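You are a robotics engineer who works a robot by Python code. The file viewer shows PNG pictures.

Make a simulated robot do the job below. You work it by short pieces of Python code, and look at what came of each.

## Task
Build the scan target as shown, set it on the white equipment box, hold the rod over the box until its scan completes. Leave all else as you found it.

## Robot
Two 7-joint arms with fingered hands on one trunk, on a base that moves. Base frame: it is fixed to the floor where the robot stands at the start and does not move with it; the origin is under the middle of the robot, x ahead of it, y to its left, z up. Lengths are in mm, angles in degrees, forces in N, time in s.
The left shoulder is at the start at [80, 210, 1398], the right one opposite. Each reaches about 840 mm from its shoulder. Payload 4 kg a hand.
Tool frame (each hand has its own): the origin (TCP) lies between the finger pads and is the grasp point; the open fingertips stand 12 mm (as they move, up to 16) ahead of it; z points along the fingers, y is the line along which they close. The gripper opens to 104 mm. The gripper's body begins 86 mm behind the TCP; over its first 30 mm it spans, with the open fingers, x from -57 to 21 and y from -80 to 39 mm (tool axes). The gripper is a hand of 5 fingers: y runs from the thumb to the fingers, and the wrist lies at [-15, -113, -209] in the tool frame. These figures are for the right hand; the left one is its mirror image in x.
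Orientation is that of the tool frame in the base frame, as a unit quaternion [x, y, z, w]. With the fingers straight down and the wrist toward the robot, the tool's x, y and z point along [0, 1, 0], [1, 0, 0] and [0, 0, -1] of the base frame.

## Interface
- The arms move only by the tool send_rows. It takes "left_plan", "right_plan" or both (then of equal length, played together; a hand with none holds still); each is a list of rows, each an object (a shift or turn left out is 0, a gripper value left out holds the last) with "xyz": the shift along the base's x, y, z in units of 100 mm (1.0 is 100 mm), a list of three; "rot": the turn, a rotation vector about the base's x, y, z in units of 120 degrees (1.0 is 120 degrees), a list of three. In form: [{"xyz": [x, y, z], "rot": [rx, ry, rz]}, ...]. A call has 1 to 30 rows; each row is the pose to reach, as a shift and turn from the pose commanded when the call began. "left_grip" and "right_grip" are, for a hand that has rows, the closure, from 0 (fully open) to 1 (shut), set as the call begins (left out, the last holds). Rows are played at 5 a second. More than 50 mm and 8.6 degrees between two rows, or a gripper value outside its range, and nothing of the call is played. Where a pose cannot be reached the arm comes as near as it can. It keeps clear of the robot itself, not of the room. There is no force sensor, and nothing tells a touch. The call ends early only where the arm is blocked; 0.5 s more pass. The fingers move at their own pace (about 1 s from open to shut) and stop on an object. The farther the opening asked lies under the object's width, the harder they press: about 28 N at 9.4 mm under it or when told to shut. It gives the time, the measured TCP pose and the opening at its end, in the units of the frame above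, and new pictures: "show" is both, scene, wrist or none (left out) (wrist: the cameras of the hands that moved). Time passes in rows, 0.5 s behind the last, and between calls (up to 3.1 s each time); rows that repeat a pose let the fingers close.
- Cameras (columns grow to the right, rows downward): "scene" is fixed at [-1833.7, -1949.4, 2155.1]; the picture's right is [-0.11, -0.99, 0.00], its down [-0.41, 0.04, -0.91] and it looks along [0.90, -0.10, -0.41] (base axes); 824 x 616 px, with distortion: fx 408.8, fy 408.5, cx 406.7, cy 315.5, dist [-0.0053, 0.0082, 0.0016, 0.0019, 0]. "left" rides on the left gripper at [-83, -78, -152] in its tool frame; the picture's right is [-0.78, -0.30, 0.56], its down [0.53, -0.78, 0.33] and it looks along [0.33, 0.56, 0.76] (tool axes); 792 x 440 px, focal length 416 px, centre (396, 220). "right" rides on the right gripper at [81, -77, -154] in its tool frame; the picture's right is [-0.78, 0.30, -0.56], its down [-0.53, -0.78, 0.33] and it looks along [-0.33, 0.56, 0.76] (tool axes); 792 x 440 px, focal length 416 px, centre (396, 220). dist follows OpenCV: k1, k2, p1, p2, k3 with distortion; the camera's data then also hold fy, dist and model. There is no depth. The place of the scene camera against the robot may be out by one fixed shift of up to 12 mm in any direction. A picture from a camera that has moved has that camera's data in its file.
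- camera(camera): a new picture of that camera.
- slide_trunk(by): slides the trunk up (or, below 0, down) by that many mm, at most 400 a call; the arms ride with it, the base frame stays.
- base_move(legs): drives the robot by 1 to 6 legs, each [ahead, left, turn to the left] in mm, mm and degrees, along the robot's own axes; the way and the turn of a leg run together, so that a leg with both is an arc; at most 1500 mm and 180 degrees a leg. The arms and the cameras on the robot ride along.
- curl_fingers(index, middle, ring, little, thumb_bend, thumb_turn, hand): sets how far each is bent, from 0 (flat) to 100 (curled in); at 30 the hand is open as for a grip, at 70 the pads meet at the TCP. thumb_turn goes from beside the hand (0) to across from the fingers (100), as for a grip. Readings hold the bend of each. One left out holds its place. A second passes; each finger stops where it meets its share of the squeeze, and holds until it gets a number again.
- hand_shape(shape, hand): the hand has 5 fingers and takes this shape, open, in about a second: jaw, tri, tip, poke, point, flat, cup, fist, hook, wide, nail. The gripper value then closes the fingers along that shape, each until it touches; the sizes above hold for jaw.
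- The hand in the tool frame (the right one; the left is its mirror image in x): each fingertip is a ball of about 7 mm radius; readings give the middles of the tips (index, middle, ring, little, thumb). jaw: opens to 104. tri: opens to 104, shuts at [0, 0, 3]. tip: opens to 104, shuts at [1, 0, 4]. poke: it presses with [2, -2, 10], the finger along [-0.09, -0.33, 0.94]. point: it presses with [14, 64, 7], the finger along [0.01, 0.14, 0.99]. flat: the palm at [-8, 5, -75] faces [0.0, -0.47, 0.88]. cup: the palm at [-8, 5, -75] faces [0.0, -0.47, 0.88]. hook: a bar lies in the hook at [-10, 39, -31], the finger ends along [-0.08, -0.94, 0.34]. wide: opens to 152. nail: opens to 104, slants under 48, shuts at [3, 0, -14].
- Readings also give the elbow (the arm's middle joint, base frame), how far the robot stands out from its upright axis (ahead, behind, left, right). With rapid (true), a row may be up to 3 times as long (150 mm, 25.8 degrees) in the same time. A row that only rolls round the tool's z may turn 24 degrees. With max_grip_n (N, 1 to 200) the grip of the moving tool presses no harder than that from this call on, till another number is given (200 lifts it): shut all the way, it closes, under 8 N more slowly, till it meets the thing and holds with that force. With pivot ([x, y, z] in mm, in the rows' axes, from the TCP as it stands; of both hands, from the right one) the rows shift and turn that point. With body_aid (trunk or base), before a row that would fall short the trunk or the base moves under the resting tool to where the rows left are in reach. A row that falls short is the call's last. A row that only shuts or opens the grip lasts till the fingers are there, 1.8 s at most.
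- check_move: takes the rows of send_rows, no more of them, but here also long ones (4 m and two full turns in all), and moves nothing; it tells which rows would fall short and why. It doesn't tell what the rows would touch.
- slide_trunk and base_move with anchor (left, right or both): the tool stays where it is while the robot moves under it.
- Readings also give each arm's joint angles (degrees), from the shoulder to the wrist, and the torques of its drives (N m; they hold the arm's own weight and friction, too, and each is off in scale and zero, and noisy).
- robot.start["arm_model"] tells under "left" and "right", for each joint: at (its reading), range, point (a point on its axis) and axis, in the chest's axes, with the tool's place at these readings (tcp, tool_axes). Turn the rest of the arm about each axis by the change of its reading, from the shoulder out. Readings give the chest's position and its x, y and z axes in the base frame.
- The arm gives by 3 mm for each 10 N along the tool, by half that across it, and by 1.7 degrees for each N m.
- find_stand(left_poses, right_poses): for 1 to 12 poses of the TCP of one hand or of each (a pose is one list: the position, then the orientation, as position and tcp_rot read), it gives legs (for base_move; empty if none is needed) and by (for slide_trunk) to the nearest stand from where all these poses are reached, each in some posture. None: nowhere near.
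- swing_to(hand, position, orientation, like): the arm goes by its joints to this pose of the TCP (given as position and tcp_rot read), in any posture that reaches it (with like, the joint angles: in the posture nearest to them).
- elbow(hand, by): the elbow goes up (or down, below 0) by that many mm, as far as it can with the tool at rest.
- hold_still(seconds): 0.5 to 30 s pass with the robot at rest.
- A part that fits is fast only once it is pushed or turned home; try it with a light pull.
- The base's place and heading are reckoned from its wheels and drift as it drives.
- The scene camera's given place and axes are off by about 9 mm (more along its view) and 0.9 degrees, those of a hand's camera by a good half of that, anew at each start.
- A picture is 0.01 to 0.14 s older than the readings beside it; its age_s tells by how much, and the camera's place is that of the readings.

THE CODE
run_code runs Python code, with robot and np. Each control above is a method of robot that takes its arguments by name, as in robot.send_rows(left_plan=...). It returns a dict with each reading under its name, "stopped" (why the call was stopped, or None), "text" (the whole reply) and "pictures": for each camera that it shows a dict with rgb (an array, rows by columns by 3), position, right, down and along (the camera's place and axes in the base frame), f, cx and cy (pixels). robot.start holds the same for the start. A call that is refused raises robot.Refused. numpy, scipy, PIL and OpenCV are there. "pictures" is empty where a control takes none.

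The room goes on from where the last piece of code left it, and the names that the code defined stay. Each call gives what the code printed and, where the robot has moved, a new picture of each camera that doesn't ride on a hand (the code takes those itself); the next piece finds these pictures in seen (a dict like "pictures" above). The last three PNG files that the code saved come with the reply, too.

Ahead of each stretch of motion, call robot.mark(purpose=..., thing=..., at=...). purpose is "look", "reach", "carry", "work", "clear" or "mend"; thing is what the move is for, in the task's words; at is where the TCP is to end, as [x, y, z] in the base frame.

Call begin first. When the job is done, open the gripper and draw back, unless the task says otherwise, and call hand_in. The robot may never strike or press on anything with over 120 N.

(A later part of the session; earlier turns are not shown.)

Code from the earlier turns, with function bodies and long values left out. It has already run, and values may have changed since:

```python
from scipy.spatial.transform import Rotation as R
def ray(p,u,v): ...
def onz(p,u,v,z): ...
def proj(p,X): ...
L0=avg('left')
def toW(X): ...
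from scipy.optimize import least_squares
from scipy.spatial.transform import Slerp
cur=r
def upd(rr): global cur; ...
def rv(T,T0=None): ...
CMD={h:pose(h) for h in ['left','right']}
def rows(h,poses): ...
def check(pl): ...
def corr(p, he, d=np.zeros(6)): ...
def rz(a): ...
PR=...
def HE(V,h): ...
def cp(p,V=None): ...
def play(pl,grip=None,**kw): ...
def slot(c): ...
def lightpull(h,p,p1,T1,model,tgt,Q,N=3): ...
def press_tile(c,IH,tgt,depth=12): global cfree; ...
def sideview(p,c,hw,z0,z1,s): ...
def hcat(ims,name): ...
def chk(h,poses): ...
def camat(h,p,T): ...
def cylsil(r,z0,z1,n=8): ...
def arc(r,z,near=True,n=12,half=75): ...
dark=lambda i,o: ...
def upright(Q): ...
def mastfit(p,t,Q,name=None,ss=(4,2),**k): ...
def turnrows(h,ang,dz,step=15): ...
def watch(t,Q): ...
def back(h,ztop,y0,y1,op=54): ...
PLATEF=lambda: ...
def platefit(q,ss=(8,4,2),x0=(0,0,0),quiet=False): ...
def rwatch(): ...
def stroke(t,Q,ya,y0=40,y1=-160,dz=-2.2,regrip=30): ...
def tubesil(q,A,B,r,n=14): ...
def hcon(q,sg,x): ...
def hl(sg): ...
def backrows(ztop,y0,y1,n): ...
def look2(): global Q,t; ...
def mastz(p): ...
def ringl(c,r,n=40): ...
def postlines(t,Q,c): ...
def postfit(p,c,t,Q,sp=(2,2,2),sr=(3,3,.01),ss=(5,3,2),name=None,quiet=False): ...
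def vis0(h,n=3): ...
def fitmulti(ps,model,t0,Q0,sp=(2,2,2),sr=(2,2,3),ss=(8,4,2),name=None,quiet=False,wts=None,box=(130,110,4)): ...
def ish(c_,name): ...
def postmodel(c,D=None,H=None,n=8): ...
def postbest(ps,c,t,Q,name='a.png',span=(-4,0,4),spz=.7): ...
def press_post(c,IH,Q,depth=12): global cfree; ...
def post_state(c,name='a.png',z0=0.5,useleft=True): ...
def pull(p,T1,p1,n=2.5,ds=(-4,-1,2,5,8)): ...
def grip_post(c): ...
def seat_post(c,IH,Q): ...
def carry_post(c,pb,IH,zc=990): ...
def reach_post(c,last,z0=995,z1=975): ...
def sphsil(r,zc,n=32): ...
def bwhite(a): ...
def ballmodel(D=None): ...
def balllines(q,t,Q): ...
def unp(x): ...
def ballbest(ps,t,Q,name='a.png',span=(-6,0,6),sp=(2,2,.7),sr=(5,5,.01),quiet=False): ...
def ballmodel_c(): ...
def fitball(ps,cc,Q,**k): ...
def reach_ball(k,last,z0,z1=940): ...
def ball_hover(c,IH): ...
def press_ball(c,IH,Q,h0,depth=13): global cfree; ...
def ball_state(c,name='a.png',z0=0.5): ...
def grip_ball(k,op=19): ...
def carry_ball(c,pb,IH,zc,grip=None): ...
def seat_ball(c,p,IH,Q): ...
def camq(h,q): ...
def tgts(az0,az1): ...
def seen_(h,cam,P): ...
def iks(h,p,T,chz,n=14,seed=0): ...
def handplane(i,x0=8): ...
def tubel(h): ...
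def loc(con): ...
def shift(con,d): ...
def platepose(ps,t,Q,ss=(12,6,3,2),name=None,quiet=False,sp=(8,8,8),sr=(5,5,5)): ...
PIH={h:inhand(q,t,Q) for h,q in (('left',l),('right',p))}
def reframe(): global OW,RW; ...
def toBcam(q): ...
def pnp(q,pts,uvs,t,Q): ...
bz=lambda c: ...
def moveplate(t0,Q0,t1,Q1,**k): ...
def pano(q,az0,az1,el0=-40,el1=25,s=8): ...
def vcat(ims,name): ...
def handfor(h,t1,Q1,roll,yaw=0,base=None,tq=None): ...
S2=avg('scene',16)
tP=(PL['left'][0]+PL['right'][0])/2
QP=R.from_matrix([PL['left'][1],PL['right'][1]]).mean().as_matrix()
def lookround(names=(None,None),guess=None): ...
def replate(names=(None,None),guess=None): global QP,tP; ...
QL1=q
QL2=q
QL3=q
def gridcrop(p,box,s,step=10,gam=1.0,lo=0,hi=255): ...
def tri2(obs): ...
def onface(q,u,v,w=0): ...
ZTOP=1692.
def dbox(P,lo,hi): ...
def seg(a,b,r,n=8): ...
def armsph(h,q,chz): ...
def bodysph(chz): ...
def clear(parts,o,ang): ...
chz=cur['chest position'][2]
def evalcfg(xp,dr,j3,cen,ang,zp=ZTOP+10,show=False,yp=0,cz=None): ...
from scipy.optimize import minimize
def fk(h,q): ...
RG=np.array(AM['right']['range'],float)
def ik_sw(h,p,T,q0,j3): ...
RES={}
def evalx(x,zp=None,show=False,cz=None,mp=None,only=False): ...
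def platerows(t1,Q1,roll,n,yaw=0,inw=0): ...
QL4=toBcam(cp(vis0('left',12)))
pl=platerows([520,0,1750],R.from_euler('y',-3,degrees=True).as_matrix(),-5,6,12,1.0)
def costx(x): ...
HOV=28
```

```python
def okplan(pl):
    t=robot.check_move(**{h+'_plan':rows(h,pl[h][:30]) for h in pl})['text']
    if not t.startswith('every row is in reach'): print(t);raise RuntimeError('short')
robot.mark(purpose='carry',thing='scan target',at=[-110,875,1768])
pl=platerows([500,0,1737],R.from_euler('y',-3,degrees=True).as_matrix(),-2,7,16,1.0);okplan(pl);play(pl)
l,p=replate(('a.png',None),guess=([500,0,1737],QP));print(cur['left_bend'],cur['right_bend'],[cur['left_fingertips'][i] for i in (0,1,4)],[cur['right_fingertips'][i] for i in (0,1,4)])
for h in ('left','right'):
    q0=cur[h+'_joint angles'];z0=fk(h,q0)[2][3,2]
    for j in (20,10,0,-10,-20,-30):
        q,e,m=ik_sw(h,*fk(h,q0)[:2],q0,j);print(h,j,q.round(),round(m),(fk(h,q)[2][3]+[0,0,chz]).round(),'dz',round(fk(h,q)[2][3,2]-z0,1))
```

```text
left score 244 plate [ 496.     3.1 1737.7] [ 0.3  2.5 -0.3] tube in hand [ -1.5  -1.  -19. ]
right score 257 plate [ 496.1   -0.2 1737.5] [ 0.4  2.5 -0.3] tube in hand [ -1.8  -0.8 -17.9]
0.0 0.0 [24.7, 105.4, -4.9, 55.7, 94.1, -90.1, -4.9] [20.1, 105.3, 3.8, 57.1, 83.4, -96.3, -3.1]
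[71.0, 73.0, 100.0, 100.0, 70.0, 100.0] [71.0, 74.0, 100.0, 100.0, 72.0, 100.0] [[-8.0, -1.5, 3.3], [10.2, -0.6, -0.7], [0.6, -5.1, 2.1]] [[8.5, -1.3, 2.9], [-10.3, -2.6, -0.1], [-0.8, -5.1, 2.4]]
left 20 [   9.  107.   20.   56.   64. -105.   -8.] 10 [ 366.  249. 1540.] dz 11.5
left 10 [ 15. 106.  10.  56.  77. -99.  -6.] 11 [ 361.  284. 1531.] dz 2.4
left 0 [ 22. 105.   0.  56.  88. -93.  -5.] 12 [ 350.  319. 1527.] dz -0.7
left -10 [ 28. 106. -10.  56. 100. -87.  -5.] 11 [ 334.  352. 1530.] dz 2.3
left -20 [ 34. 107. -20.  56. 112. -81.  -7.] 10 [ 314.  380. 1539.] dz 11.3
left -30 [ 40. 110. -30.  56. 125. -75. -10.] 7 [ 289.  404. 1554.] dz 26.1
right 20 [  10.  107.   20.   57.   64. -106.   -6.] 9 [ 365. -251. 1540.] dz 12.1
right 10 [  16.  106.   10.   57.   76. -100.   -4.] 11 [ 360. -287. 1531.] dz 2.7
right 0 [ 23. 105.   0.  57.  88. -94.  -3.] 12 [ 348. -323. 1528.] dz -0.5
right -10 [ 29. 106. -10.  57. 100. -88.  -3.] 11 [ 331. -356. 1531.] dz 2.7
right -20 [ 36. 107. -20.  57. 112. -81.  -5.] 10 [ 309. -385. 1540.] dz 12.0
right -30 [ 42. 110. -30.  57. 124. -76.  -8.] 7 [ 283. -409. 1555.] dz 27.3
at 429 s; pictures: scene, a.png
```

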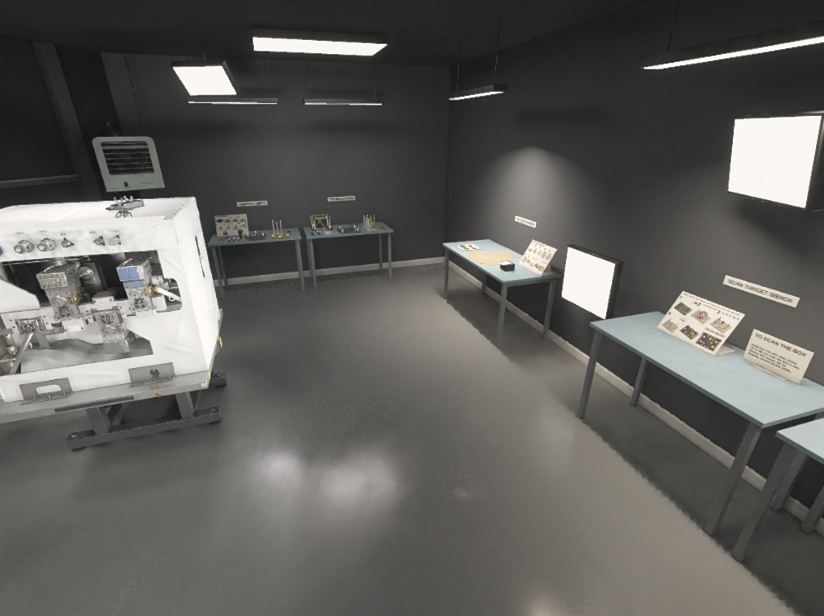

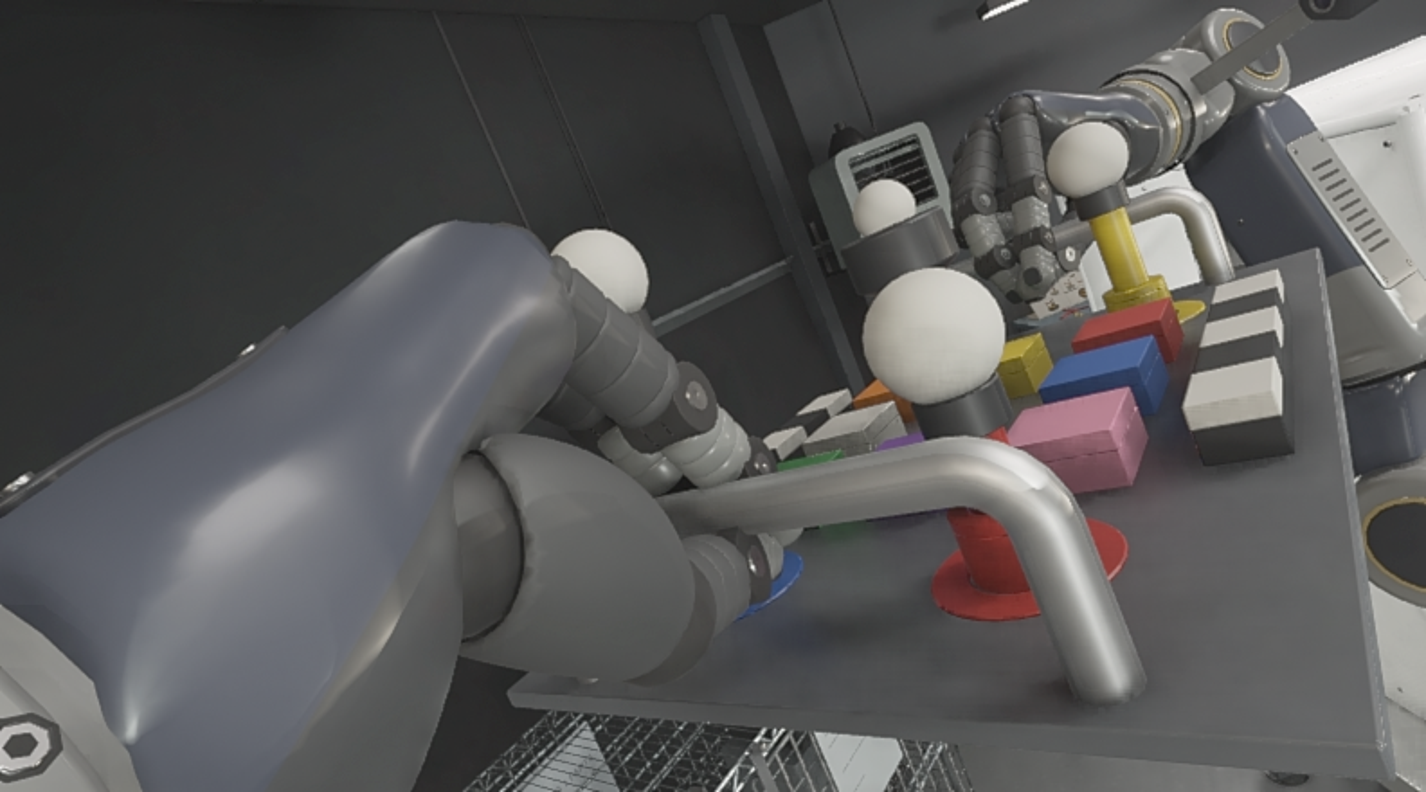

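```python
YW=0;MP=(16,32)
for jl,jr in ((-5,4),(-22,4),(-22,-20)):
    for ang in (24,28,32,36):
        evalx([496,0,0,0,0,jl,jr,ang],show=True)
```

```text
[496, 0, 0, 0, 0, -5, 4, 24] margin 19 cen [173. 212.] o [-280.   10.] [('lfore/box', 8), ('rfore/k1', 15), ('lelbow/box', 28), ('rhand/lip', 28), ('lhand/box', 33), ('lwrist/box', 34), ('rhand/box', 34), ('relbow/k1', 36)] {'left': [25, 97, -5, 63, 93, -88, -7], 'right': [19, 98, 4, 63, 82, -96, -6]}
[496, 0, 0, 0, 0, -5, 4, 28] margin 19 cen [179. 214.] o [-259.  -19.] [('rfore/k1', 8), ('lfore/box', 21), ('relbow/k1', 26), ('rhand/lip', 32), ('lhand/box', 33), ('rhand/box', 34), ('lelbow/box', 37), ('lwrist/box', 38)] {'left': [25, 97, -5, 63, 93, -88, -7], 'right': [19, 98, 4, 63, 82, -96, -6]}
[496, 0, 0, 0, 0, -5, 4, 32] margin 19 cen [185. 215.] o [-236.  -48.] [('rfore/k1', 3), ('relbow/k1', 23), ('lhand/box', 33), ('lfore/box', 33), ('rhand/box', 34), ('rhand/lip', 37), ('lwrist/box', 40), ('rfore/k23', 41)] {'left': [25, 97, -5, 63, 93, -88, -7], 'right': [19, 98, 4, 63, 82, -96, -6]}
[496, 0, 0, 0, 0, -5, 4, 36] margin 19 cen [189. 215.] o [-212.  -76.] [('rfore/k1', -3), ('rfore/k23', 15), ('relbow/k1', 22), ('lhand/box', 33), ('rhand/box', 34), ('rwrist/lip', 37), ('relbow/box', 37), ('relbow/k1b', 40)] {'left': [25, 97, -5, 63, 93, -88, -7], 'right': [19, 98, 4, 63, 82, -96, -6]}
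[496, 0, 0, 0, 0, -22, 4, 24] margin 17 cen [173. 212.] o [-280.   10.] [('rfore/k1', 15), ('lfore/box', 23), ('rhand/lip', 28), ('lhand/box', 33), ('lwrist/box', 33), ('rhand/box', 34), ('relbow/k1', 36), ('base/foot', 44)] {'left': [36, 100, -22, 63, 112, -77, -10], 'right': [19, 98, 4, 63, 82, -96, -6]}
[496, 0, 0, 0, 0, -22, 4, 28] margin 17 cen [179. 214.] o [-259.  -19.] [('rfore/k1', 8), ('relbow/k1', 26), ('rhand/lip', 32), ('lhand/box', 33), ('lfore/box', 33), ('rhand/box', 34), ('lwrist/box', 38), ('relbow/box', 44)] {'left': [36, 100, -22, 63, 112, -77, -10], 'right': [19, 98, 4, 63, 82, -96, -6]}
[496, 0, 0, 0, 0, -22, 4, 32] margin 17 cen [185. 215.] o [-236.  -48.] [('rfore/k1', 3), ('relbow/k1', 23), ('lhand/box', 33), ('rhand/box', 34), ('rhand/lip', 37), ('lwrist/box', 40), ('rfore/k23', 41), ('relbow/box', 41)] {'left': [36, 100, -22, 63, 112, -77, -10], 'right': [19, 98, 4, 63, 82, -96, -6]}
[496, 0, 0, 0, 0, -22, 4, 36] margin 17 cen [189. 215.] o [-212.  -76.] [('rfore/k1', -3), ('rfore/k23', 15), ('relbow/k1', 22), ('lhand/box', 33), ('rhand/box', 34), ('rwrist/lip', 37), ('relbow/box', 37), ('relbow/k1b', 40)] {'left': [36, 100, -22, 63, 112, -77, -10], 'right': [19, 98, 4, 63, 82, -96, -6]}
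[496, 0, 0, 0, 0, -22, -20, 24] margin 17 cen [173. 212.] o [-280.   10.] [('lfore/box', 23), ('rhand/lip', 28), ('lhand/box', 33), ('lwrist/box', 33), ('rhand/box', 34), ('base/foot', 44), ('rwrist/lip', 53), ('rfore/k1', 67)] {'left': [36, 100, -22, 63, 112, -77, -10], 'right': [35, 100, -20, 63, 109, -79, -7]}
[496, 0, 0, 0, 0, -22, -20, 28] margin 17 cen [179. 214.] o [-259.  -19.] [('rhand/lip', 32), ('lhand/box', 33), ('lfore/box', 33), ('rhand/box', 34), ('lwrist/box', 38), ('rwrist/lip', 47), ('base/foot', 50), ('rfore/k1', 62)] {'left': [36, 100, -22, 63, 112, -77, -10], 'right': [35, 100, -20, 63, 109, -79, -7]}
[496, 0, 0, 0, 0, -22, -20, 32] margin 17 cen [185. 215.] o [-236.  -48.] [('lhand/box', 33), ('rhand/box', 34), ('rhand/lip', 37), ('lwrist/box', 40), ('rwrist/lip', 42), ('lfore/box', 44), ('base/foot', 51), ('rfore/k1', 56)] {'left': [36, 100, -22, 63, 112, -77, -10], 'right': [35, 100, -20, 63, 109, -79, -7]}
[496, 0, 0, 0, 0, -22, -20, 36] margin 17 cen [189. 215.] o [-212.  -76.] [('lhand/box', 33), ('rhand/box', 34), ('rwrist/lip', 37), ('lwrist/box', 40), ('rfore/k23', 40), ('rhand/lip', 41), ('column/pallet', 46), ('rfore/k1', 49)] {'left': [36, 100, -22, 63, 112, -77, -10], 'right': [35, 100, -20, 63, 109, -79, -7]}
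at 429 s; pictures: none, as the robot has not moved
```

```python
rr=upd(robot.elbow(hand='left',by=14));print(rr['text'][:300] if rr['stopped'] else '',cur['left_joint angles'],toW(cur['left_elbow']))
rr=upd(robot.elbow(hand='right',by=14));print(rr['text'][:300] if rr['stopped'] else '',cur['right_joint angles'],toW(cur['right_elbow']))
print([l_ for l_ in rr['text'].split('\n') if not l_.startswith(('left_','right_'))])
l,p=replate()
```

```text
[8.4, 107.7, 21.1, 55.3, 63.1, -105.6, -8.2] [ 368.9  247.4 1538.1]
 [10.0, 107.3, 19.2, 57.0, 64.3, -105.8, -6.1] [ 370.  -250.9 1539.4]
['clock: 432.1', 'trunk travel left (down, up): [-841.0, -1.0]', 'robot x, y, heading: [-482.1, 493.4, 60.7]', 'stands out: [556.0, 270.0, 398.0, 402.0]', 'chest position: [-480.9, 501.6, 1466.4]', 'chest axes: [[0.4908, 0.8713, -0.0048], [-0.8713, 0.4908, 0.0004], [0.0027, 0.004, 1.0]]']
left score 234 plate [ 496.     2.8 1738.5] [ 0.4  3.3 -0.2] tube in hand [ -1.6  -0.6 -19.3]
right score 250 plate [ 495.4   -1.6 1739.1] [ 0.5  3.3 -0.2] tube in hand [ -1.6  -0.3 -18.2]
0.0 0.0 [8.4, 107.7, 21.1, 55.4, 63.1, -105.6, -8.2] [10.0, 107.3, 19.2, 57.0, 64.3, -105.8, -6.1]
at 432 s; pictures: scene
```

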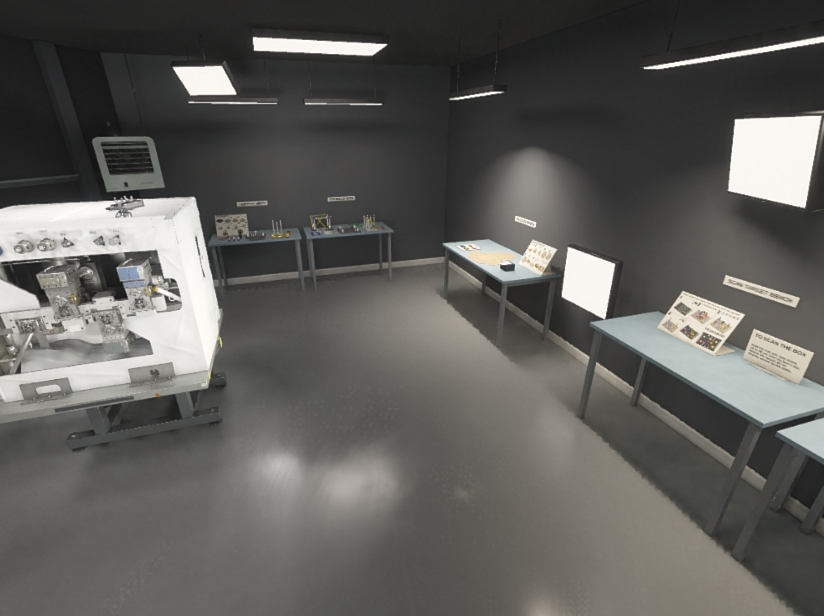

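```python
for h in ('left','right'):
    q0=np.array(cur[h+'_joint angles']);p0,T0=fk(h,q0)[:2]
    for js in ([q0[2],-21],[q0[2],0,-21]):
        Qs=[ik_sw(h,p0,T0,q0,j)[0] for j in js]
        for a,b in zip(Qs[:-1],Qs[1:]):
            pm,Tm=fk(h,(a+b)/2)[:2];print(h,len(js),(pm-p0).round(1),rv(Tm,T0).round(1))
```

```text
left 2 [-9.8 -3.8 13.3] [ 1.9 -4.8  0. ]
left 3 [-1.5  0.1  3.8] [ 0.4 -1.2  0.3]
left 3 [-3.3 -2.   2.8] [ 0.6 -1.1 -0.3]
right 2 [-9.1  4.  12.4] [-1.9 -4.5  0. ]
right 3 [-1.3 -0.   3.3] [-0.3 -1.1 -0.3]
right 3 [-3.3  2.1  2.9] [-0.6 -1.2  0.3]
at 432 s; pictures: none, as the robot has not moved
```

```python
gridcrop(QL4,(560,290,792,440),6,gam=1.2).save('a.png');gridcrop(QL4,(560,40,792,190),6,gam=1.6,lo=30,hi=230).save('b.png');gridcrop(QL3,(420,340,792,440),4,gam=1.2).save('c.png')
```

```text
at 432 s; pictures: a.png, b.png, c.png
```

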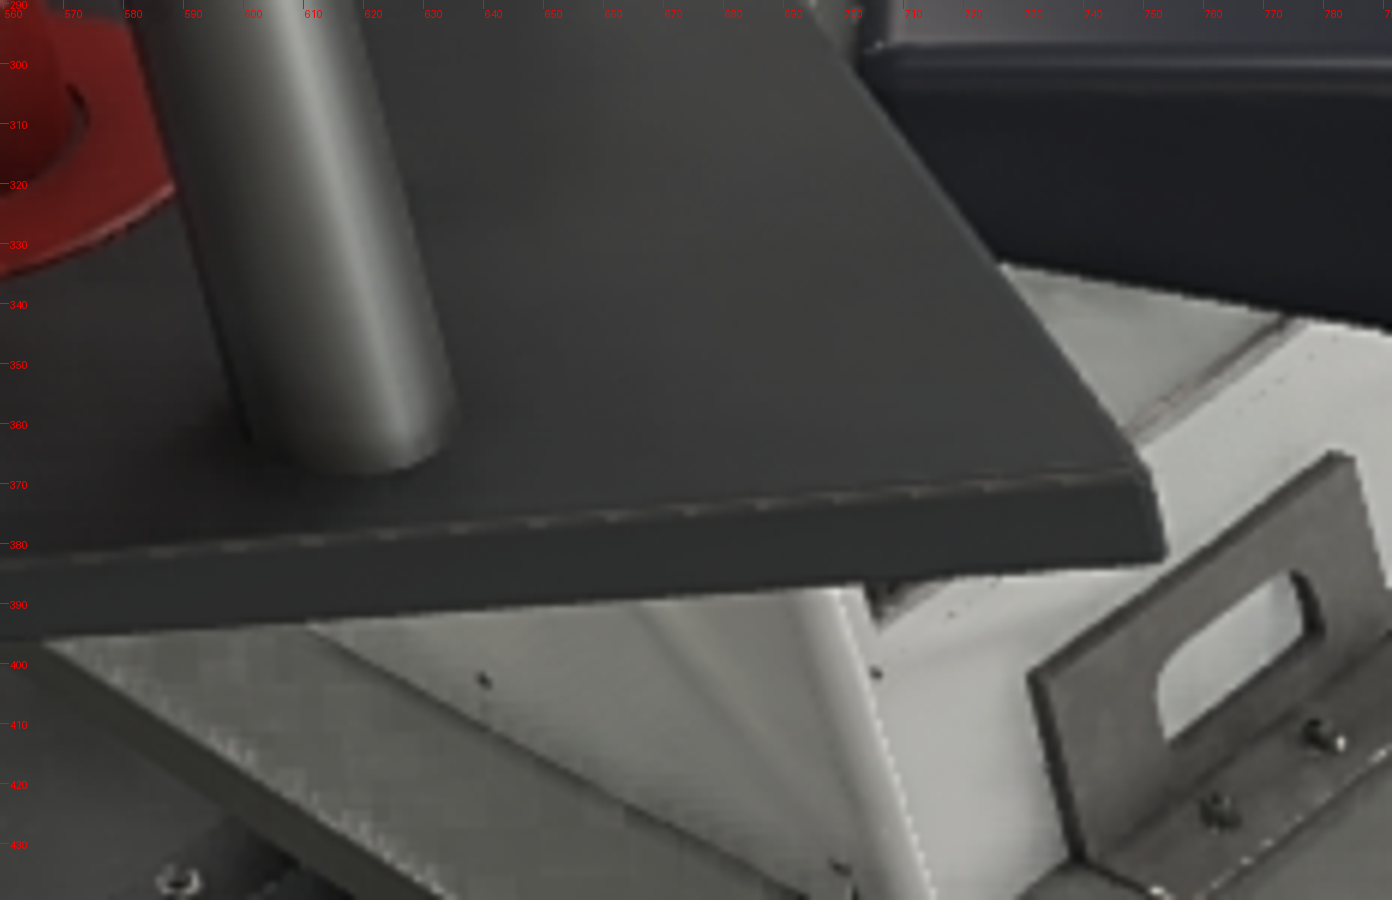

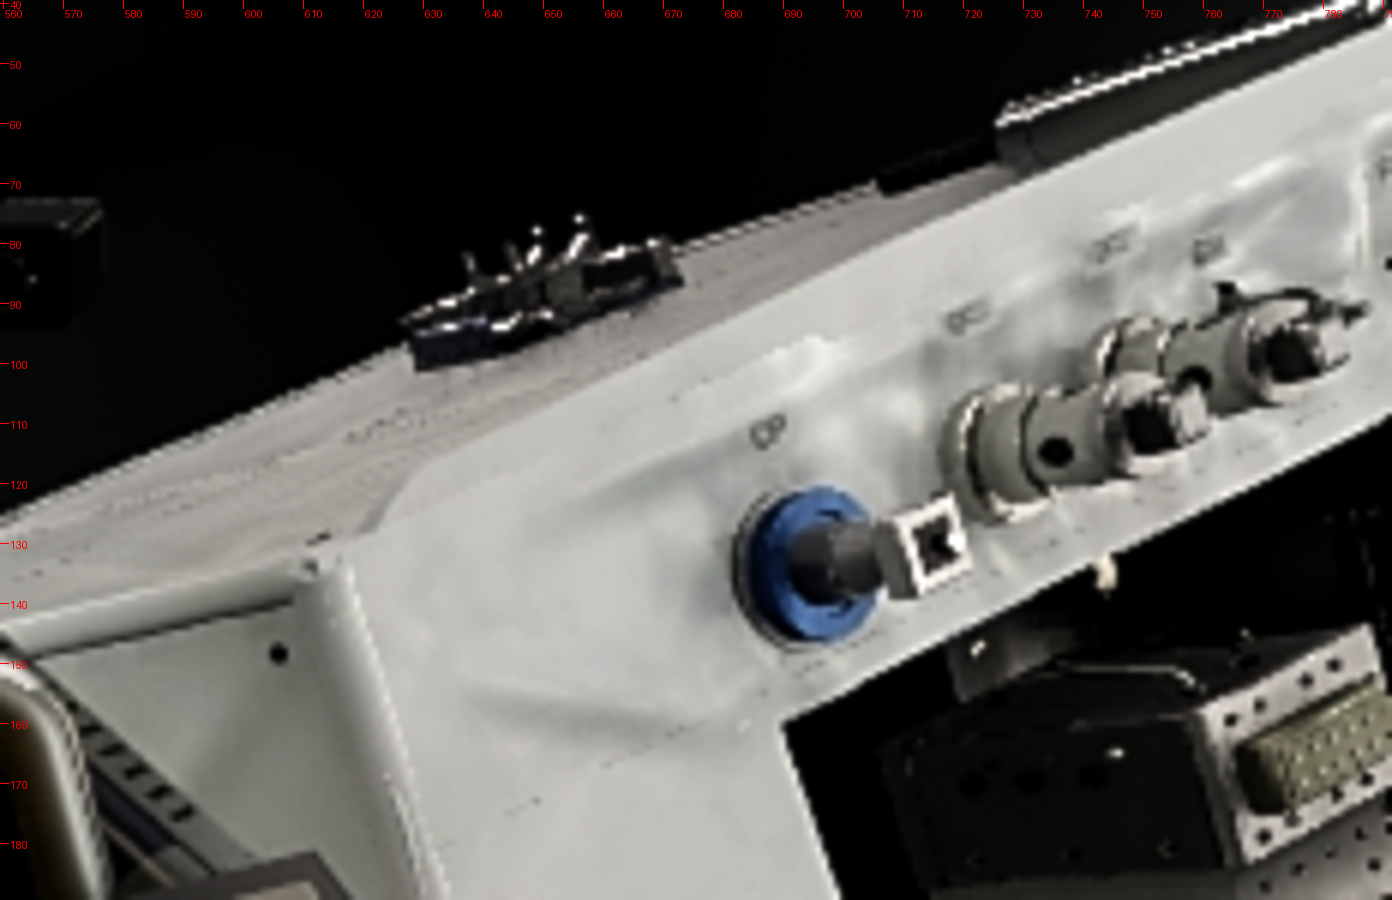

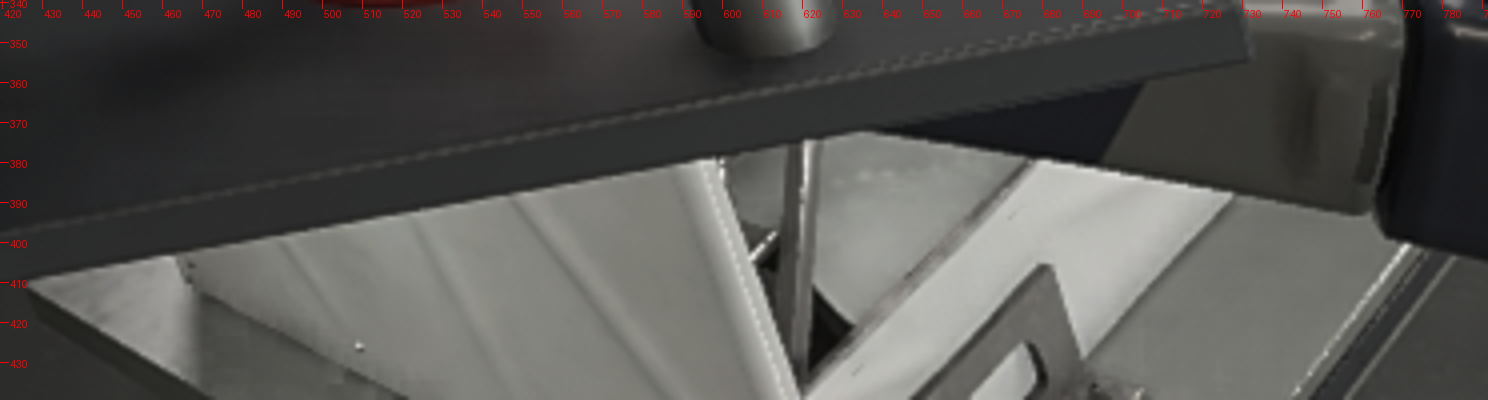

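```python
L0c=corr(dict(L0,h='left'),HE(PR,'left'))
CAMS=dict(q1=QL1,q2=QL2,q3=QL3,q4=QL4,L0=L0c,S=S2)
OBS={ # name:(fixed coords dict, observations)
'sLT':({'a':4},dict(q2=(462.3,28.6),q4=(605.8,148.2))),
'sLB1':({'a':4},dict(q4=(699.5,433.7),q1=(787.8,232))),'sLB2':({'a':4},dict(q4=(640,402.7),q1=(736.5,213))),
'sLB3':({'a':4},dict(q3=(509.3,425.7),q1=(686,194.2))),'sLB4':({'a':4},dict(q3=(467,405.5),q1=(648.2,181))),
'BLb':({'a':2,'b':'D','z':'zp'},dict(q3=(467,411),q1=(648,186.7))),'BLt':({'a':0,'b':'D','z':'zt'},dict(q2=(348.4,95))),
'palBL':({'z':'zp'},dict(q1=(606.5,188.2))),
'open':({'b':0},dict(q2=(538.3,42.8),q3=(590,218.8),q4=(689.8,159.7))),'dot':({'b':0},dict(q2=(533,42.3),q3=(584,219.2))),
'cor':({'b':0,'a':10,'z':'zt'},dict(q2=(470,9.5),q3=(527,191.3),q4=(616.8,133.3))),
'ktip':({},dict(q2=(556,9.5),q3=(607,193.7),q4=(715.3,129.3))),'blue':({'b':-12},dict(q2=(540.5,17.3),q3=(591.8,196),q4=(695.3,133.5),S=(-1,250.5))),
'k2hole':({},dict(q2=(573.5,0.5),q3=(622.3,180.7),q4=(735.5,114.5))),
'k2tip':({},dict(q3=(637,176),q4=(755.5,108.5),S=(18.5,248.5))),'k3tip':({},dict(q3=(653,168),q4=(778.5,97),S=(41.5,246.7))),
'brR':({},dict(q3=(681,405.3),q4=(784.7,365.3),L0=(699.5,237.3),S=(67.5,377.5))),'brL':({},dict(q4=(731,402.3),L0=(579,327.3),S=(19.5,384.5))),
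'bolt1':({},dict(q4=(762.5,424.5),L0=(625.6,329))),'bolt2':({},dict(q4=(780,411.5),L0=(659.5,302.3))),
'scr':({'b':0},dict(q4=(705.3,401.5),L0=(494,349))),
'FRb':({'a':'L','b':0,'z':'zp'},dict(q2=(731.7,169.5),S=(207,370))),'FRt':({'a':'L','b':0,'z':'zt'},dict(q3=(708.5,108.3),S=(173,218.5))),
'BRt':({'a':'L','b':'D','z':'zt'},dict(S=(195,197.3))),
'foot':({'z':3},dict(q2=(579,411),S=(78,449))),'palFR':({'z':'zp'},dict(q2=(771.7,166.7),S=(207.5,381.5))),
'lipA':({'b':0},dict(q3=(536.5,182),q4=(629,117.7))),'lipC':({'b':0},dict(q3=(703,104.7),S=(165,215.5)))}
def boxM(g): th=np.radians(g[2]);return np.array([[np.sin(th),np.cos(th),0],[-np.cos(th),np.sin(th),0],[0,0,1]]),np.array([g[0],g[1],0])
def camd(q,d,drift=None):
    Rm=R.from_rotvec(np.radians(d[3:])).as_matrix();pos=np.array(q['position'],float)+d[:3];o=dict(q)
    if drift is not None: Rd=rz(drift[2]);pos=Rd@pos+[drift[0],drift[1],0];Rm=Rd@Rm
    o['position']=pos
    for k in ('right','down','along'): o[k]=Rm@np.array(q[k])
    return o
def bundle(g0,show=True):
    names=list(OBS);cn=list(CAMS);M,o=boxM(g0);P0=[]
    for n in names:
        ob=OBS[n][1];k=[c for c in ob if c!='S'] or ['S'];oo,d=ray(CAMS[k[0]],*ob[k[0]]);s=(o-oo)@M[:,1]/(d@M[:,1]) if 'a' not in OBS[n][0] else (o-oo)@M[:,0]/(d@M[:,0])
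        if OBS[n][0].get('z') in ('zp',3): s=((690 if OBS[n][0]['z']=='zp' else 0)-oo[2])/d[2]
        P0.append(M.T@(oo+s*d-o))
    x0=np.r_[g0,0,0,0,np.zeros(6*len(cn)),np.ravel(P0)];ng=10+6*len(cn)
    def un(x):
        V=dict(zt=x[3],zp=x[4],D=x[5],L=x[6]);cams={c:camd(CAMS[c],x[10+6*i:16+6*i],x[7:10] if c in('L0','S') else None) for i,c in enumerate(cn)};return V,cams,x[ng:].reshape(-1,3)
    def f(x,raw=False):
        V,cams,P=un(x);M,o=boxM(x);r=[];rr={}
        for n,X in zip(names,P):
            fx,ob=OBS[n]
            for k,v in fx.items(): r.append((X['abz'.index(k)]-(V[v] if isinstance(v,str) else v))/4)
            for c,uv in ob.items():
                e=proj(cams[c],M@X+o)-np.array(uv);rr[n+':'+c]=e;e=e/(1. if c=='S' else .6);r+=list(np.sign(e)*np.sqrt(2*np.log1p(e*e/2)))
        if raw: return rr
        for i,c in enumerate(cn): r+=list(x[10+6*i:16+6*i]/SIG.get(c,[2,2,2,.17,.17,.17]))
        return np.r_[r,x[7:10]/[100,100,2]]
    so=least_squares(f,x0,x_scale='jac',max_nfev=60);x=so.x;sd=np.sqrt(np.diag(np.linalg.pinv(so.jac.T@so.jac)));V,cams,P=un(x)
    if show:
        print('box',x[:7].round(1).tolist(),'sd',sd[:7].round(1).tolist(),'drift',x[7:10].round(1))
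        print({n:X.round().astype(int).tolist() for n,X in zip(names,P)});print('big',{k:v.round(1).tolist() for k,v in f(x,True).items() if np.abs(v).max()>1.3})
        for i,c in enumerate(cn): print(c,x[10+6*i:16+6*i].round(2).tolist())
    return x[:7],cams,dict(zip(names,P))
SIG=dict(q1=[6,6,2,.17,.17,.5],S=[12,12,12,.9,.9,.9])
GB,BC_,BP=bundle([570,225,11.8,1692,688,860,1120])
M,o=boxM(GB);print('pallet edges',[(M.T@(onz(BC_['L0'],u/1.8-.5,v/1.8-.5,GB[4])-o)).round() for u,v in [(845,637),(935,790),(1092,790),(1424,540)]])
```

```text
box [545.6, 246.8, 9.7, 1686.5, 650.3, 904.8, 1151.6] sd [6.6, 5.2, 0.3, 3.8, 6.1, 10.2, 8.4] drift [ 35.1 -60.1   0. ]
{'sLT': [3, 47, 1649], 'sLB1': [3, 48, 685], 'sLB2': [5, 272, 685], 'sLB3': [4, 566, 691], 'sLB4': [4, 882, 688], 'BLb': [3, 904, 651], 'BLt': [-1, 905, 1685], 'palBL': [-119, 1117, 650], 'open': [232, 0, 1520], 'dot': [208, 0, 1528], 'cor': [10, 0, 1684], 'ktip': [275, -62, 1586], 'blue': [269, -9, 1587], 'k2hole': [402, -37, 1593], 'k2tip': [408, -87, 1597], 'k3tip': [510, -85, 1597], 'brR': [561, 146, 589], 'brL': [245, 125, 622], 'bolt1': [200, -70, 668], 'bolt2': [411, 97, 500], 'scr': [12, -3, 825], 'FRb': [1150, 1, 653], 'FRt': [1154, -1, 1690], 'BRt': [1151, 905, 1687], 'foot': [74, 304, 4], 'palFR': [1163, -137, 647], 'lipA': [65, 0, 1708], 'lipC': [1120, -1, 1714]}
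big {'cor:q3': [0.4, 2.7], 'blue:S': [-2.8, -2.3], 'brR:L0': [-0.1, -91.7], 'brR:S': [54.0, 2.4], 'brL:L0': [-0.1, -82.2], 'brL:S': [45.8, 0.4], 'bolt1:q4': [22.2, -0.0], 'bolt2:L0': [-0.0, -80.2], 'BRt:S': [4.3, 0.3], 'foot:S': [0.5, -5.0]}
q1 [-0.49, 0.52, -0.24, 0.02, 0.08, -0.01]
q2 [-0.24, 0.31, -0.14, 0.02, 0.11, -0.04]
q3 [-0.31, -0.39, 0.49, 0.03, -0.01, 0.05]
q4 [0.59, 0.04, -0.17, 0.05, -0.13, -0.01]
L0 [0.18, -0.07, -0.33, 0.0, -0.04, 0.05]
S [-5.89, 1.82, 3.16, 0.23, -0.04, 0.11]
pallet edges [array([-93.,  74., 650.]), array([ -95., -118.,  650.]), array([  47., -193.,  650.]), array([ 423., -168.,  650.])]
at 432 s; pictures: none, as the robot has not moved
```

```python
for n in ('brR','brL','bolt1','bolt2'):
    ob=OBS[n][1];print(n,[(c,(M.T@(onz(BC_[c],*uv,(660 if n[1]=='o' else 780))-o)).round()) for c,uv in ob.items()])
gridcrop(L0c,(440,200,792,440),4).save('a.png');gridcrop(S2,(0,350,120,420),10).save('b.png')
```

```text
brR [('q3', array([333., -21., 780.])), ('q4', array([333., -21., 780.])), ('L0', array([381., -42., 780.])), ('S', array([383., -75., 780.]))]
brL [('q4', array([ 93., -14., 780.])), ('L0', array([146., -45., 780.])), ('S', array([141., -82., 780.]))]
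bolt1 [('q4', array([171., -25., 660.])), ('L0', array([200., -69., 660.]))]
bolt2 [('q4', array([252., -27., 660.])), ('L0', array([277., -64., 660.]))]
at 432 s; pictures: a.png, b.png
```

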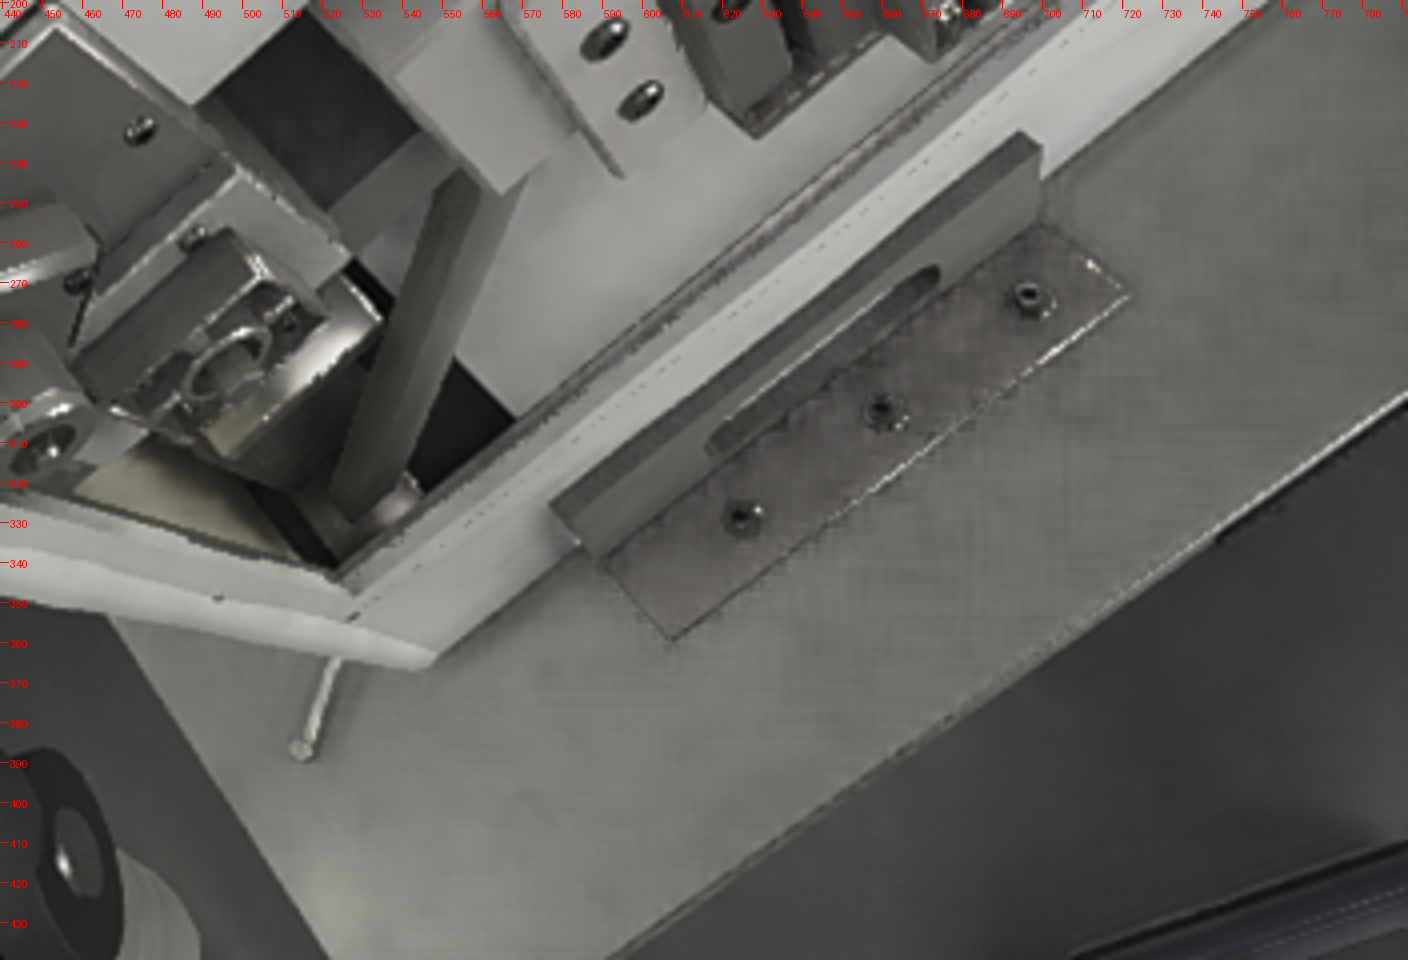

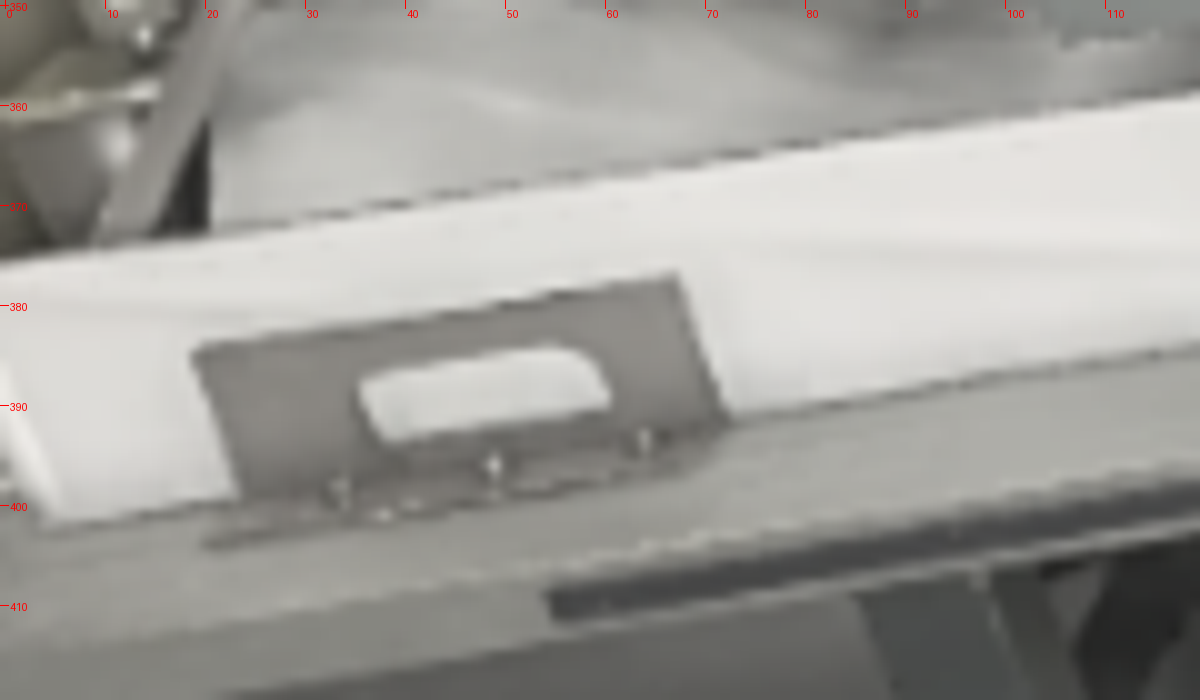

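```python
OBS['scr']=({'b':0},dict(q4=(705.3,401.5),L0=(527,353.7)))
OBS['FLb']=({'a':4,'b':0,'z':'zp'},dict(L0=(546.5,365.5),S=(4.5,402)))
OBS['opL']=({'b':0},dict(L0=(527,347.5),q4=(706,394.5)))
OBS['bolt1']=({},dict(q4=(762.5,424.5),L0=(625,328.5),S=(33.3,398.3)));OBS['bolt2']=({},dict(q4=(780,411.5),L0=(659.8,301.7),S=(48.7,395.8)))
OBS['brL']=({},dict(q4=(732.5,404),L0=(584,334.5),S=(18.8,384.8)))
def bundle(g0,show=True,dr0=(0,0,0)):
    names=list(OBS);cn=list(CAMS);M,o=boxM(g0);P0=[]
    for n in names:
        ob=OBS[n][1];k=[c for c in ob if c!='S'] or ['S'];oo,d=ray(CAMS[k[0]],*ob[k[0]]);s=(o-oo)@M[:,1]/(d@M[:,1]) if 'a' not in OBS[n][0] else (o-oo)@M[:,0]/(d@M[:,0])
        if OBS[n][0].get('z') in ('zp',3): s=((g0[4] if OBS[n][0]['z']=='zp' else 0)-oo[2])/d[2]
        if n=='BRt': s=(g0[3]-oo[2])/d[2]
        P0.append(M.T@(oo+s*d-o))
    x0=np.r_[g0,dr0,np.zeros(6*len(cn)),np.ravel(P0)];ng=10+6*len(cn)
    def un(x):
        V=dict(zt=x[3],zp=x[4],D=x[5],L=x[6]);cams={c:camd(CAMS[c],x[10+6*i:16+6*i],x[7:10] if c in('L0','S') else None) for i,c in enumerate(cn)};return V,cams,x[ng:].reshape(-1,3)
    def f(x,raw=False,rob=True):
        V,cams,P=un(x);M,o=boxM(x);r=[];rr={}
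        for n,X in zip(names,P):
            fx,ob=OBS[n]
            for k,v in fx.items(): r.append((X['abz'.index(k)]-(V[v] if isinstance(v,str) else v))/4)
            for c,uv in ob.items():
                e=proj(cams[c],M@X+o)-np.array(uv);rr[n+':'+c]=e;e=e/(1. if c=='S' else .6);r+=list(np.sign(e)*np.sqrt(2*np.log1p(e*e/2)) if rob else e/2)
        if raw: return rr
        for i,c in enumerate(cn): r+=list(x[10+6*i:16+6*i]/SIG.get(c,[2,2,2,.17,.17,.17]))
        return np.r_[r,x[7:10]/[100,100,2]]
    x=least_squares(lambda x:f(x,rob=False),x0,x_scale='jac',max_nfev=20).x
    so=least_squares(f,x,x_scale='jac',max_nfev=40);x=so.x;sd=np.sqrt(np.diag(np.linalg.pinv(so.jac.T@so.jac)));V,cams,P=un(x)
    if show:
        print('box',x[:7].round(1).tolist(),'sd',sd[:7].round(1).tolist(),'drift',x[7:10].round(1))
        print({n:X.round().astype(int).tolist() for n,X in zip(names,P)});print('big',{k:v.round(1).tolist() for k,v in f(x,True).items() if np.abs(v).max()>1.3})
        for i,c in enumerate(cn): print(c,x[10+6*i:16+6*i].round(2).tolist())
    return x[:7],cams,dict(zip(names,P))
GB,BC_,BP=bundle(GB)
M,o=boxM(GB);print('pallet edges',[(M.T@(onz(BC_['L0'],u,v,GB[4])-o)).round() for u,v in [(466,354),(521,439),(592,439),(791,298)]],[(M.T@(onz(BC_['q1'],560+u/4-.5,v/4-.5,GB[4])-o)).round() for u,v in [(600,938),(926,1113)]])
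print('foot',[(M.T@(onz(BC_['q2'],u/1.8-.5,v/1.8-.5,z)-o)).round() for u,v,z in [(1004,707,110),(1031,724,110),(1010,727,35),(1035,742,35)]])
```

```text
box [540.7, 252.9, 9.5, 1686.9, 658.8, 898.3, 1141.8] sd [5.2, 4.5, 0.2, 3.8, 5.0, 9.0, 7.1] drift [56.5  1.4 -1.8]
{'sLT': [3, 44, 1649], 'sLB1': [4, 43, 692], 'sLB2': [5, 266, 692], 'sLB3': [4, 562, 696], 'sLB4': [4, 878, 693], 'BLb': [2, 897, 658], 'BLt': [-2, 899, 1686], 'palBL': [-122, 1102, 659], 'open': [233, 0, 1521], 'dot': [210, 0, 1529], 'cor': [12, -1, 1684], 'ktip': [276, -62, 1587], 'blue': [268, -10, 1588], 'k2hole': [402, -37, 1594], 'k2tip': [411, -85, 1598], 'k3tip': [510, -84, 1597], 'brR': [350, -10, 771], 'brL': [111, -20, 771], 'bolt1': [165, -34, 674], 'bolt2': [243, -34, 674], 'scr': [21, 0, 822], 'FRb': [1141, 1, 662], 'FRt': [1143, -1, 1690], 'BRt': [1141, 898, 1688], 'foot': [84, 312, 2], 'palFR': [1149, -137, 657], 'lipA': [67, 0, 1708], 'lipC': [1110, -2, 1714], 'FLb': [4, -1, 659], 'opL': [31, 2, 840]}
big {'cor:q3': [0.4, 2.8], 'blue:S': [-5.6, -1.0], 'brR:S': [-1.6, -0.2], 'brL:q4': [4.8, 0.0]}
q1 [-0.14, 0.58, -0.15, 0.02, 0.05, 0.01]
q2 [0.0, 0.31, -0.02, 0.0, 0.08, -0.05]
q3 [-0.28, -0.47, 0.24, 0.04, -0.01, 0.05]
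q4 [0.27, 0.09, -0.0, 0.02, -0.05, 0.01]
L0 [-0.05, -0.08, 0.26, 0.0, 0.01, -0.0]
S [2.73, 2.89, -4.94, 0.24, -0.13, -0.22]
pallet edges [array([-126.,  119.,  659.]), array([-125.,  -78.,  659.]), array([ -11., -142.,  659.]), array([ 386., -139.,  659.])] [array([-104.,  252.,  659.]), array([-121., -119.,  659.])]
foot [array([ 52., 364., 110.]), array([ 40., 275., 110.]), array([ 57., 379.,  35.]), array([ 49., 299.,  35.])]
at 432 s; pictures: none, as the robot has not moved
```

```python
ZTOP=1687.
OB={'box':([0,0,660],[1142,898,ZTOP]),'lip':([35,-2,ZTOP],[1110,12,ZTOP+24]),'k1':([255,-64,1568],[297,0,1606]),'k1b':([230,-14,1548],[308,0,1626]),
    'k2':([376,-88,1566],[440,0,1628]),'k3':([478,-88,1566],[545,0,1628]),'instr':([440,-110,1230],[640,0,1460]),'ar2':([20,-85,1130],[170,0,1280]),'pallet':([-126,-143,610],[1150,1100,660]),'foot':([38,270,30],[1100,380,130])}
HOV=30;MP=(16,32);chz=1465.
def costy(y,show=False):
    global YW
    YW=y[6];x=[y[0],y[1],y[2],y[3],y[4],-2,-2,y[5]]
    mg,c,qs,_,_=evalx(x,show=show);_,c2,q2,_,_=evalx(x,zp=ZTOP+10+HOV,show=show);v=np.array([w+(25 if k[1:] in('hand/box','hand/lip') else 0) for k,w in list(c.items())+list(c2.items())])
    return 6*np.log(np.exp(-np.clip(v,-100,120)/6).sum())+3*max(0,8-mg)+4*sum(max(0,q2[h][1]+0.35*max(0,q2[h][0]-21)-108.5) for h in q2)+0.5*max(0,y[6]-0)**1.5
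y0=np.array([520,0,0,0,0,32,0.])
for rep in range(2):
    sim=np.r_[[y0],y0+np.diag([15,30,5,3,3,-5,3])]
    r=minimize(costy,y0,method='Nelder-Mead',options=dict(initial_simplex=sim,maxfev=350));y0=r.x
print(y0.round(1),r.fun);costy(y0,True)
for y in ([496,0,0,0,0,30,0],[530,0,0,0,0,30,0],[530,0,0,0,0,33,0],[540,0,0,2,2,31,0]): print(y,round(costy(y,True),1))
```

```text
[556.1  -8.2  -0.3  -3.9  -2.6  30.6   2.9] -33.31578792180943
[556.0, -8.0, -0.0, -4.0, -3.0, -2.0, -2.0, 31.0] margin 15 cen [182. 214.] o [-301.  -61.] [('lhand/box', 31), ('rhand/box', 33), ('rhand/lip', 35), ('lfore/box', 43), ('rwrist/lip', 44), ('lwrist/box', 47), ('rfore/k1', 48), ('rwrist/box', 65)] {'left': [18, 102, -2, 49, 82, -90, -19], 'right': [21, 102, -2, 50, 83, -91, -16]}
[556.0, -8.0, -0.0, -4.0, -3.0, -2.0, -2.0, 31.0] margin 8 cen [182. 214.] o [-301.  -61.] [('lfore/box', 55), ('rhand/lip', 58), ('lhand/box', 61), ('rfore/k1', 62), ('rhand/box', 63), ('rwrist/lip', 69), ('relbow/k1', 71), ('relbow/box', 76)] {'left': [18, 109, -2, 41, 82, -90, -20], 'right': [21, 108, -2, 42, 83, -90, -18]}
[496, 0, 0, 0, 0, -2, -2, 30] margin 20 cen [182. 214.] o [-248.  -34.] [('lfore/box', 25), ('rfore/k1', 30), ('lhand/box', 31), ('lelbow/box', 33), ('rhand/box', 34), ('rhand/lip', 34), ('lwrist/box', 37), ('rwrist/lip', 39)] {'left': [23, 96, -2, 64, 90, -90, -8], 'right': [23, 97, -2, 65, 89, -91, -6]}
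[496, 0, 0, 0, 0, -2, -2, 30] margin 14 cen [182. 214.] o [-248.  -34.] [('lfore/box', 30), ('relbow/k1', 34), ('rfore/k1', 35), ('lelbow/box', 35), ('rhand/lip', 56), ('relbow/k1b', 58), ('rupper/k1', 60), ('lhand/box', 61)] {'left': [23, 102, -2, 58, 90, -90, -9], 'right': [23, 103, -2, 58, 89, -91, -7]}
[496, 0, 0, 0, 0, 30, 0] -18.4
[530, 0, 0, 0, 0, -2, -2, 30] margin 18 cen [182. 214.] o [-277.  -51.] [('lfore/box', 31), ('lhand/box', 31), ('rhand/box', 34), ('rhand/lip', 34), ('lwrist/box', 37), ('rfore/k1', 37), ('rwrist/lip', 39), ('lelbow/box', 56)] {'left': [21, 98, -2, 56, 89, -89, -15], 'right': [21, 99, -2, 56, 87, -90, -12]}
[530, 0, 0, 0, 0, -2, -2, 30] margin 12 cen [182. 214.] o [-277.  -51.] [('lfore/box', 38), ('rfore/k1', 47), ('relbow/k1', 53), ('rhand/lip', 56), ('lelbow/box', 58), ('lhand/box', 61), ('rwrist/lip', 64), ('rhand/box', 64)] {'left': [21, 104, -2, 49, 89, -89, -15], 'right': [21, 105, -2, 49, 87, -90, -13]}
[530, 0, 0, 0, 0, 30, 0] -25.6
[530, 0, 0, 0, 0, -2, -2, 33] margin 18 cen [186. 215.] o [-259.  -74.] [('rfore/k1', 31), ('lhand/box', 31), ('rhand/box', 34), ('rwrist/lip', 35), ('lwrist/box', 37), ('rhand/lip', 38), ('lfore/box', 40), ('relbow/k1', 55)] {'left': [21, 98, -2, 56, 89, -89, -15], 'right': [21, 99, -2, 56, 87, -90, -12]}
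[530, 0, 0, 0, 0, -2, -2, 33] margin 12 cen [186. 215.] o [-259.  -74.] [('rfore/k1', 37), ('relbow/k1', 38), ('lfore/box', 46), ('rhand/lip', 59), ('rwrist/lip', 60), ('lhand/box', 61), ('lelbow/box', 63), ('relbow/k1b', 63)] {'left': [21, 104, -2, 49, 89, -89, -15], 'right': [21, 105, -2, 49, 87, -90, -13]}
[530, 0, 0, 0, 0, 33, 0] -24.4
[540, 0, 0, 2, 2, -2, -2, 31] margin 19 cen [183. 215.] o [-280.  -63.] [('lhand/box', 31), ('lwrist/box', 32), ('lfore/box', 32), ('rhand/box', 34), ('rwrist/lip', 34), ('rhand/lip', 35), ('rfore/k1', 37), ('rwrist/box', 55)] {'left': [20, 97, -2, 54, 89, -87, -16], 'right': [21, 98, -2, 55, 87, -88, -13]}
[540, 0, 0, 2, 2, -2, -2, 31] margin 13 cen [183. 215.] o [-280.  -63.] [('lfore/box', 40), ('rfore/k1', 45), ('rhand/lip', 56), ('relbow/k1', 57), ('rwrist/lip', 58), ('lwrist/box', 59), ('lhand/box', 61), ('rhand/box', 64)] {'left': [20, 104, -2, 47, 89, -88, -17], 'right': [21, 104, -2, 48, 88, -88, -14]}
[540, 0, 0, 2, 2, 31, 0] -24.5
at 432 s; pictures: none, as the robot has not moved
```

```python
robot.mark(purpose='mend',thing='scan target',at=[-90,915,1762])
for h in ('left','right'): upd(robot.elbow(hand=h,by=-13))
print(cur['left_joint angles'],cur['right_joint angles']);l,p=replate()
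robot.mark(purpose='carry',thing='scan target',at=[-90,915,1762])
pl=platerows([548,0,1730],R.from_euler('y',1.0,degrees=True).as_matrix(),-2.5,5,1.0,0);okplan(pl);play(pl)
l,p=replate(guess=([548,0,1730],QP));print(toW(cur['left_elbow']),toW(cur['right_elbow']),cur['chest position'])
```

```text
[13.6, 106.3, 12.7, 55.4, 73.5, -100.9, -6.3] [14.7, 106.2, 11.9, 56.9, 73.3, -101.5, -4.5]
left score 234 plate [ 496.4    1.2 1739.3] [ 0.4  3.7 -0.2] tube in hand [ -1.5  -0.6 -19.4]
right score 248 plate [ 494.8   -1.1 1738.5] [ 0.6  3.8 -0.1] tube in hand [ -1.7  -0.3 -18.4]
0.0 0.0 [13.6, 106.3, 12.7, 55.4, 73.5, -100.9, -6.3] [14.7, 106.2, 11.9, 56.9, 73.3, -101.5, -4.5]
left score 239 plate [ 546.1    3.4 1730.1] [ 0.1  2.3 -0.2] tube in hand [ -1.3  -0.4 -19.7]
right score 257 plate [ 547.5   -1.5 1731.1] [ 0.2  2.3 -0.3] tube in hand [ -1.7  -0.3 -18.3]
0.0 0.0 [13.8, 108.1, 10.8, 44.3, 71.5, -97.0, -18.2] [14.7, 108.8, 9.6, 44.7, 71.3, -97.9, -16.7]
[ 361.2  281.2 1542.8] [ 360.9 -278.4 1549.1] [-480.6, 502.4, 1467.3]
at 436 s; pictures: scene
```

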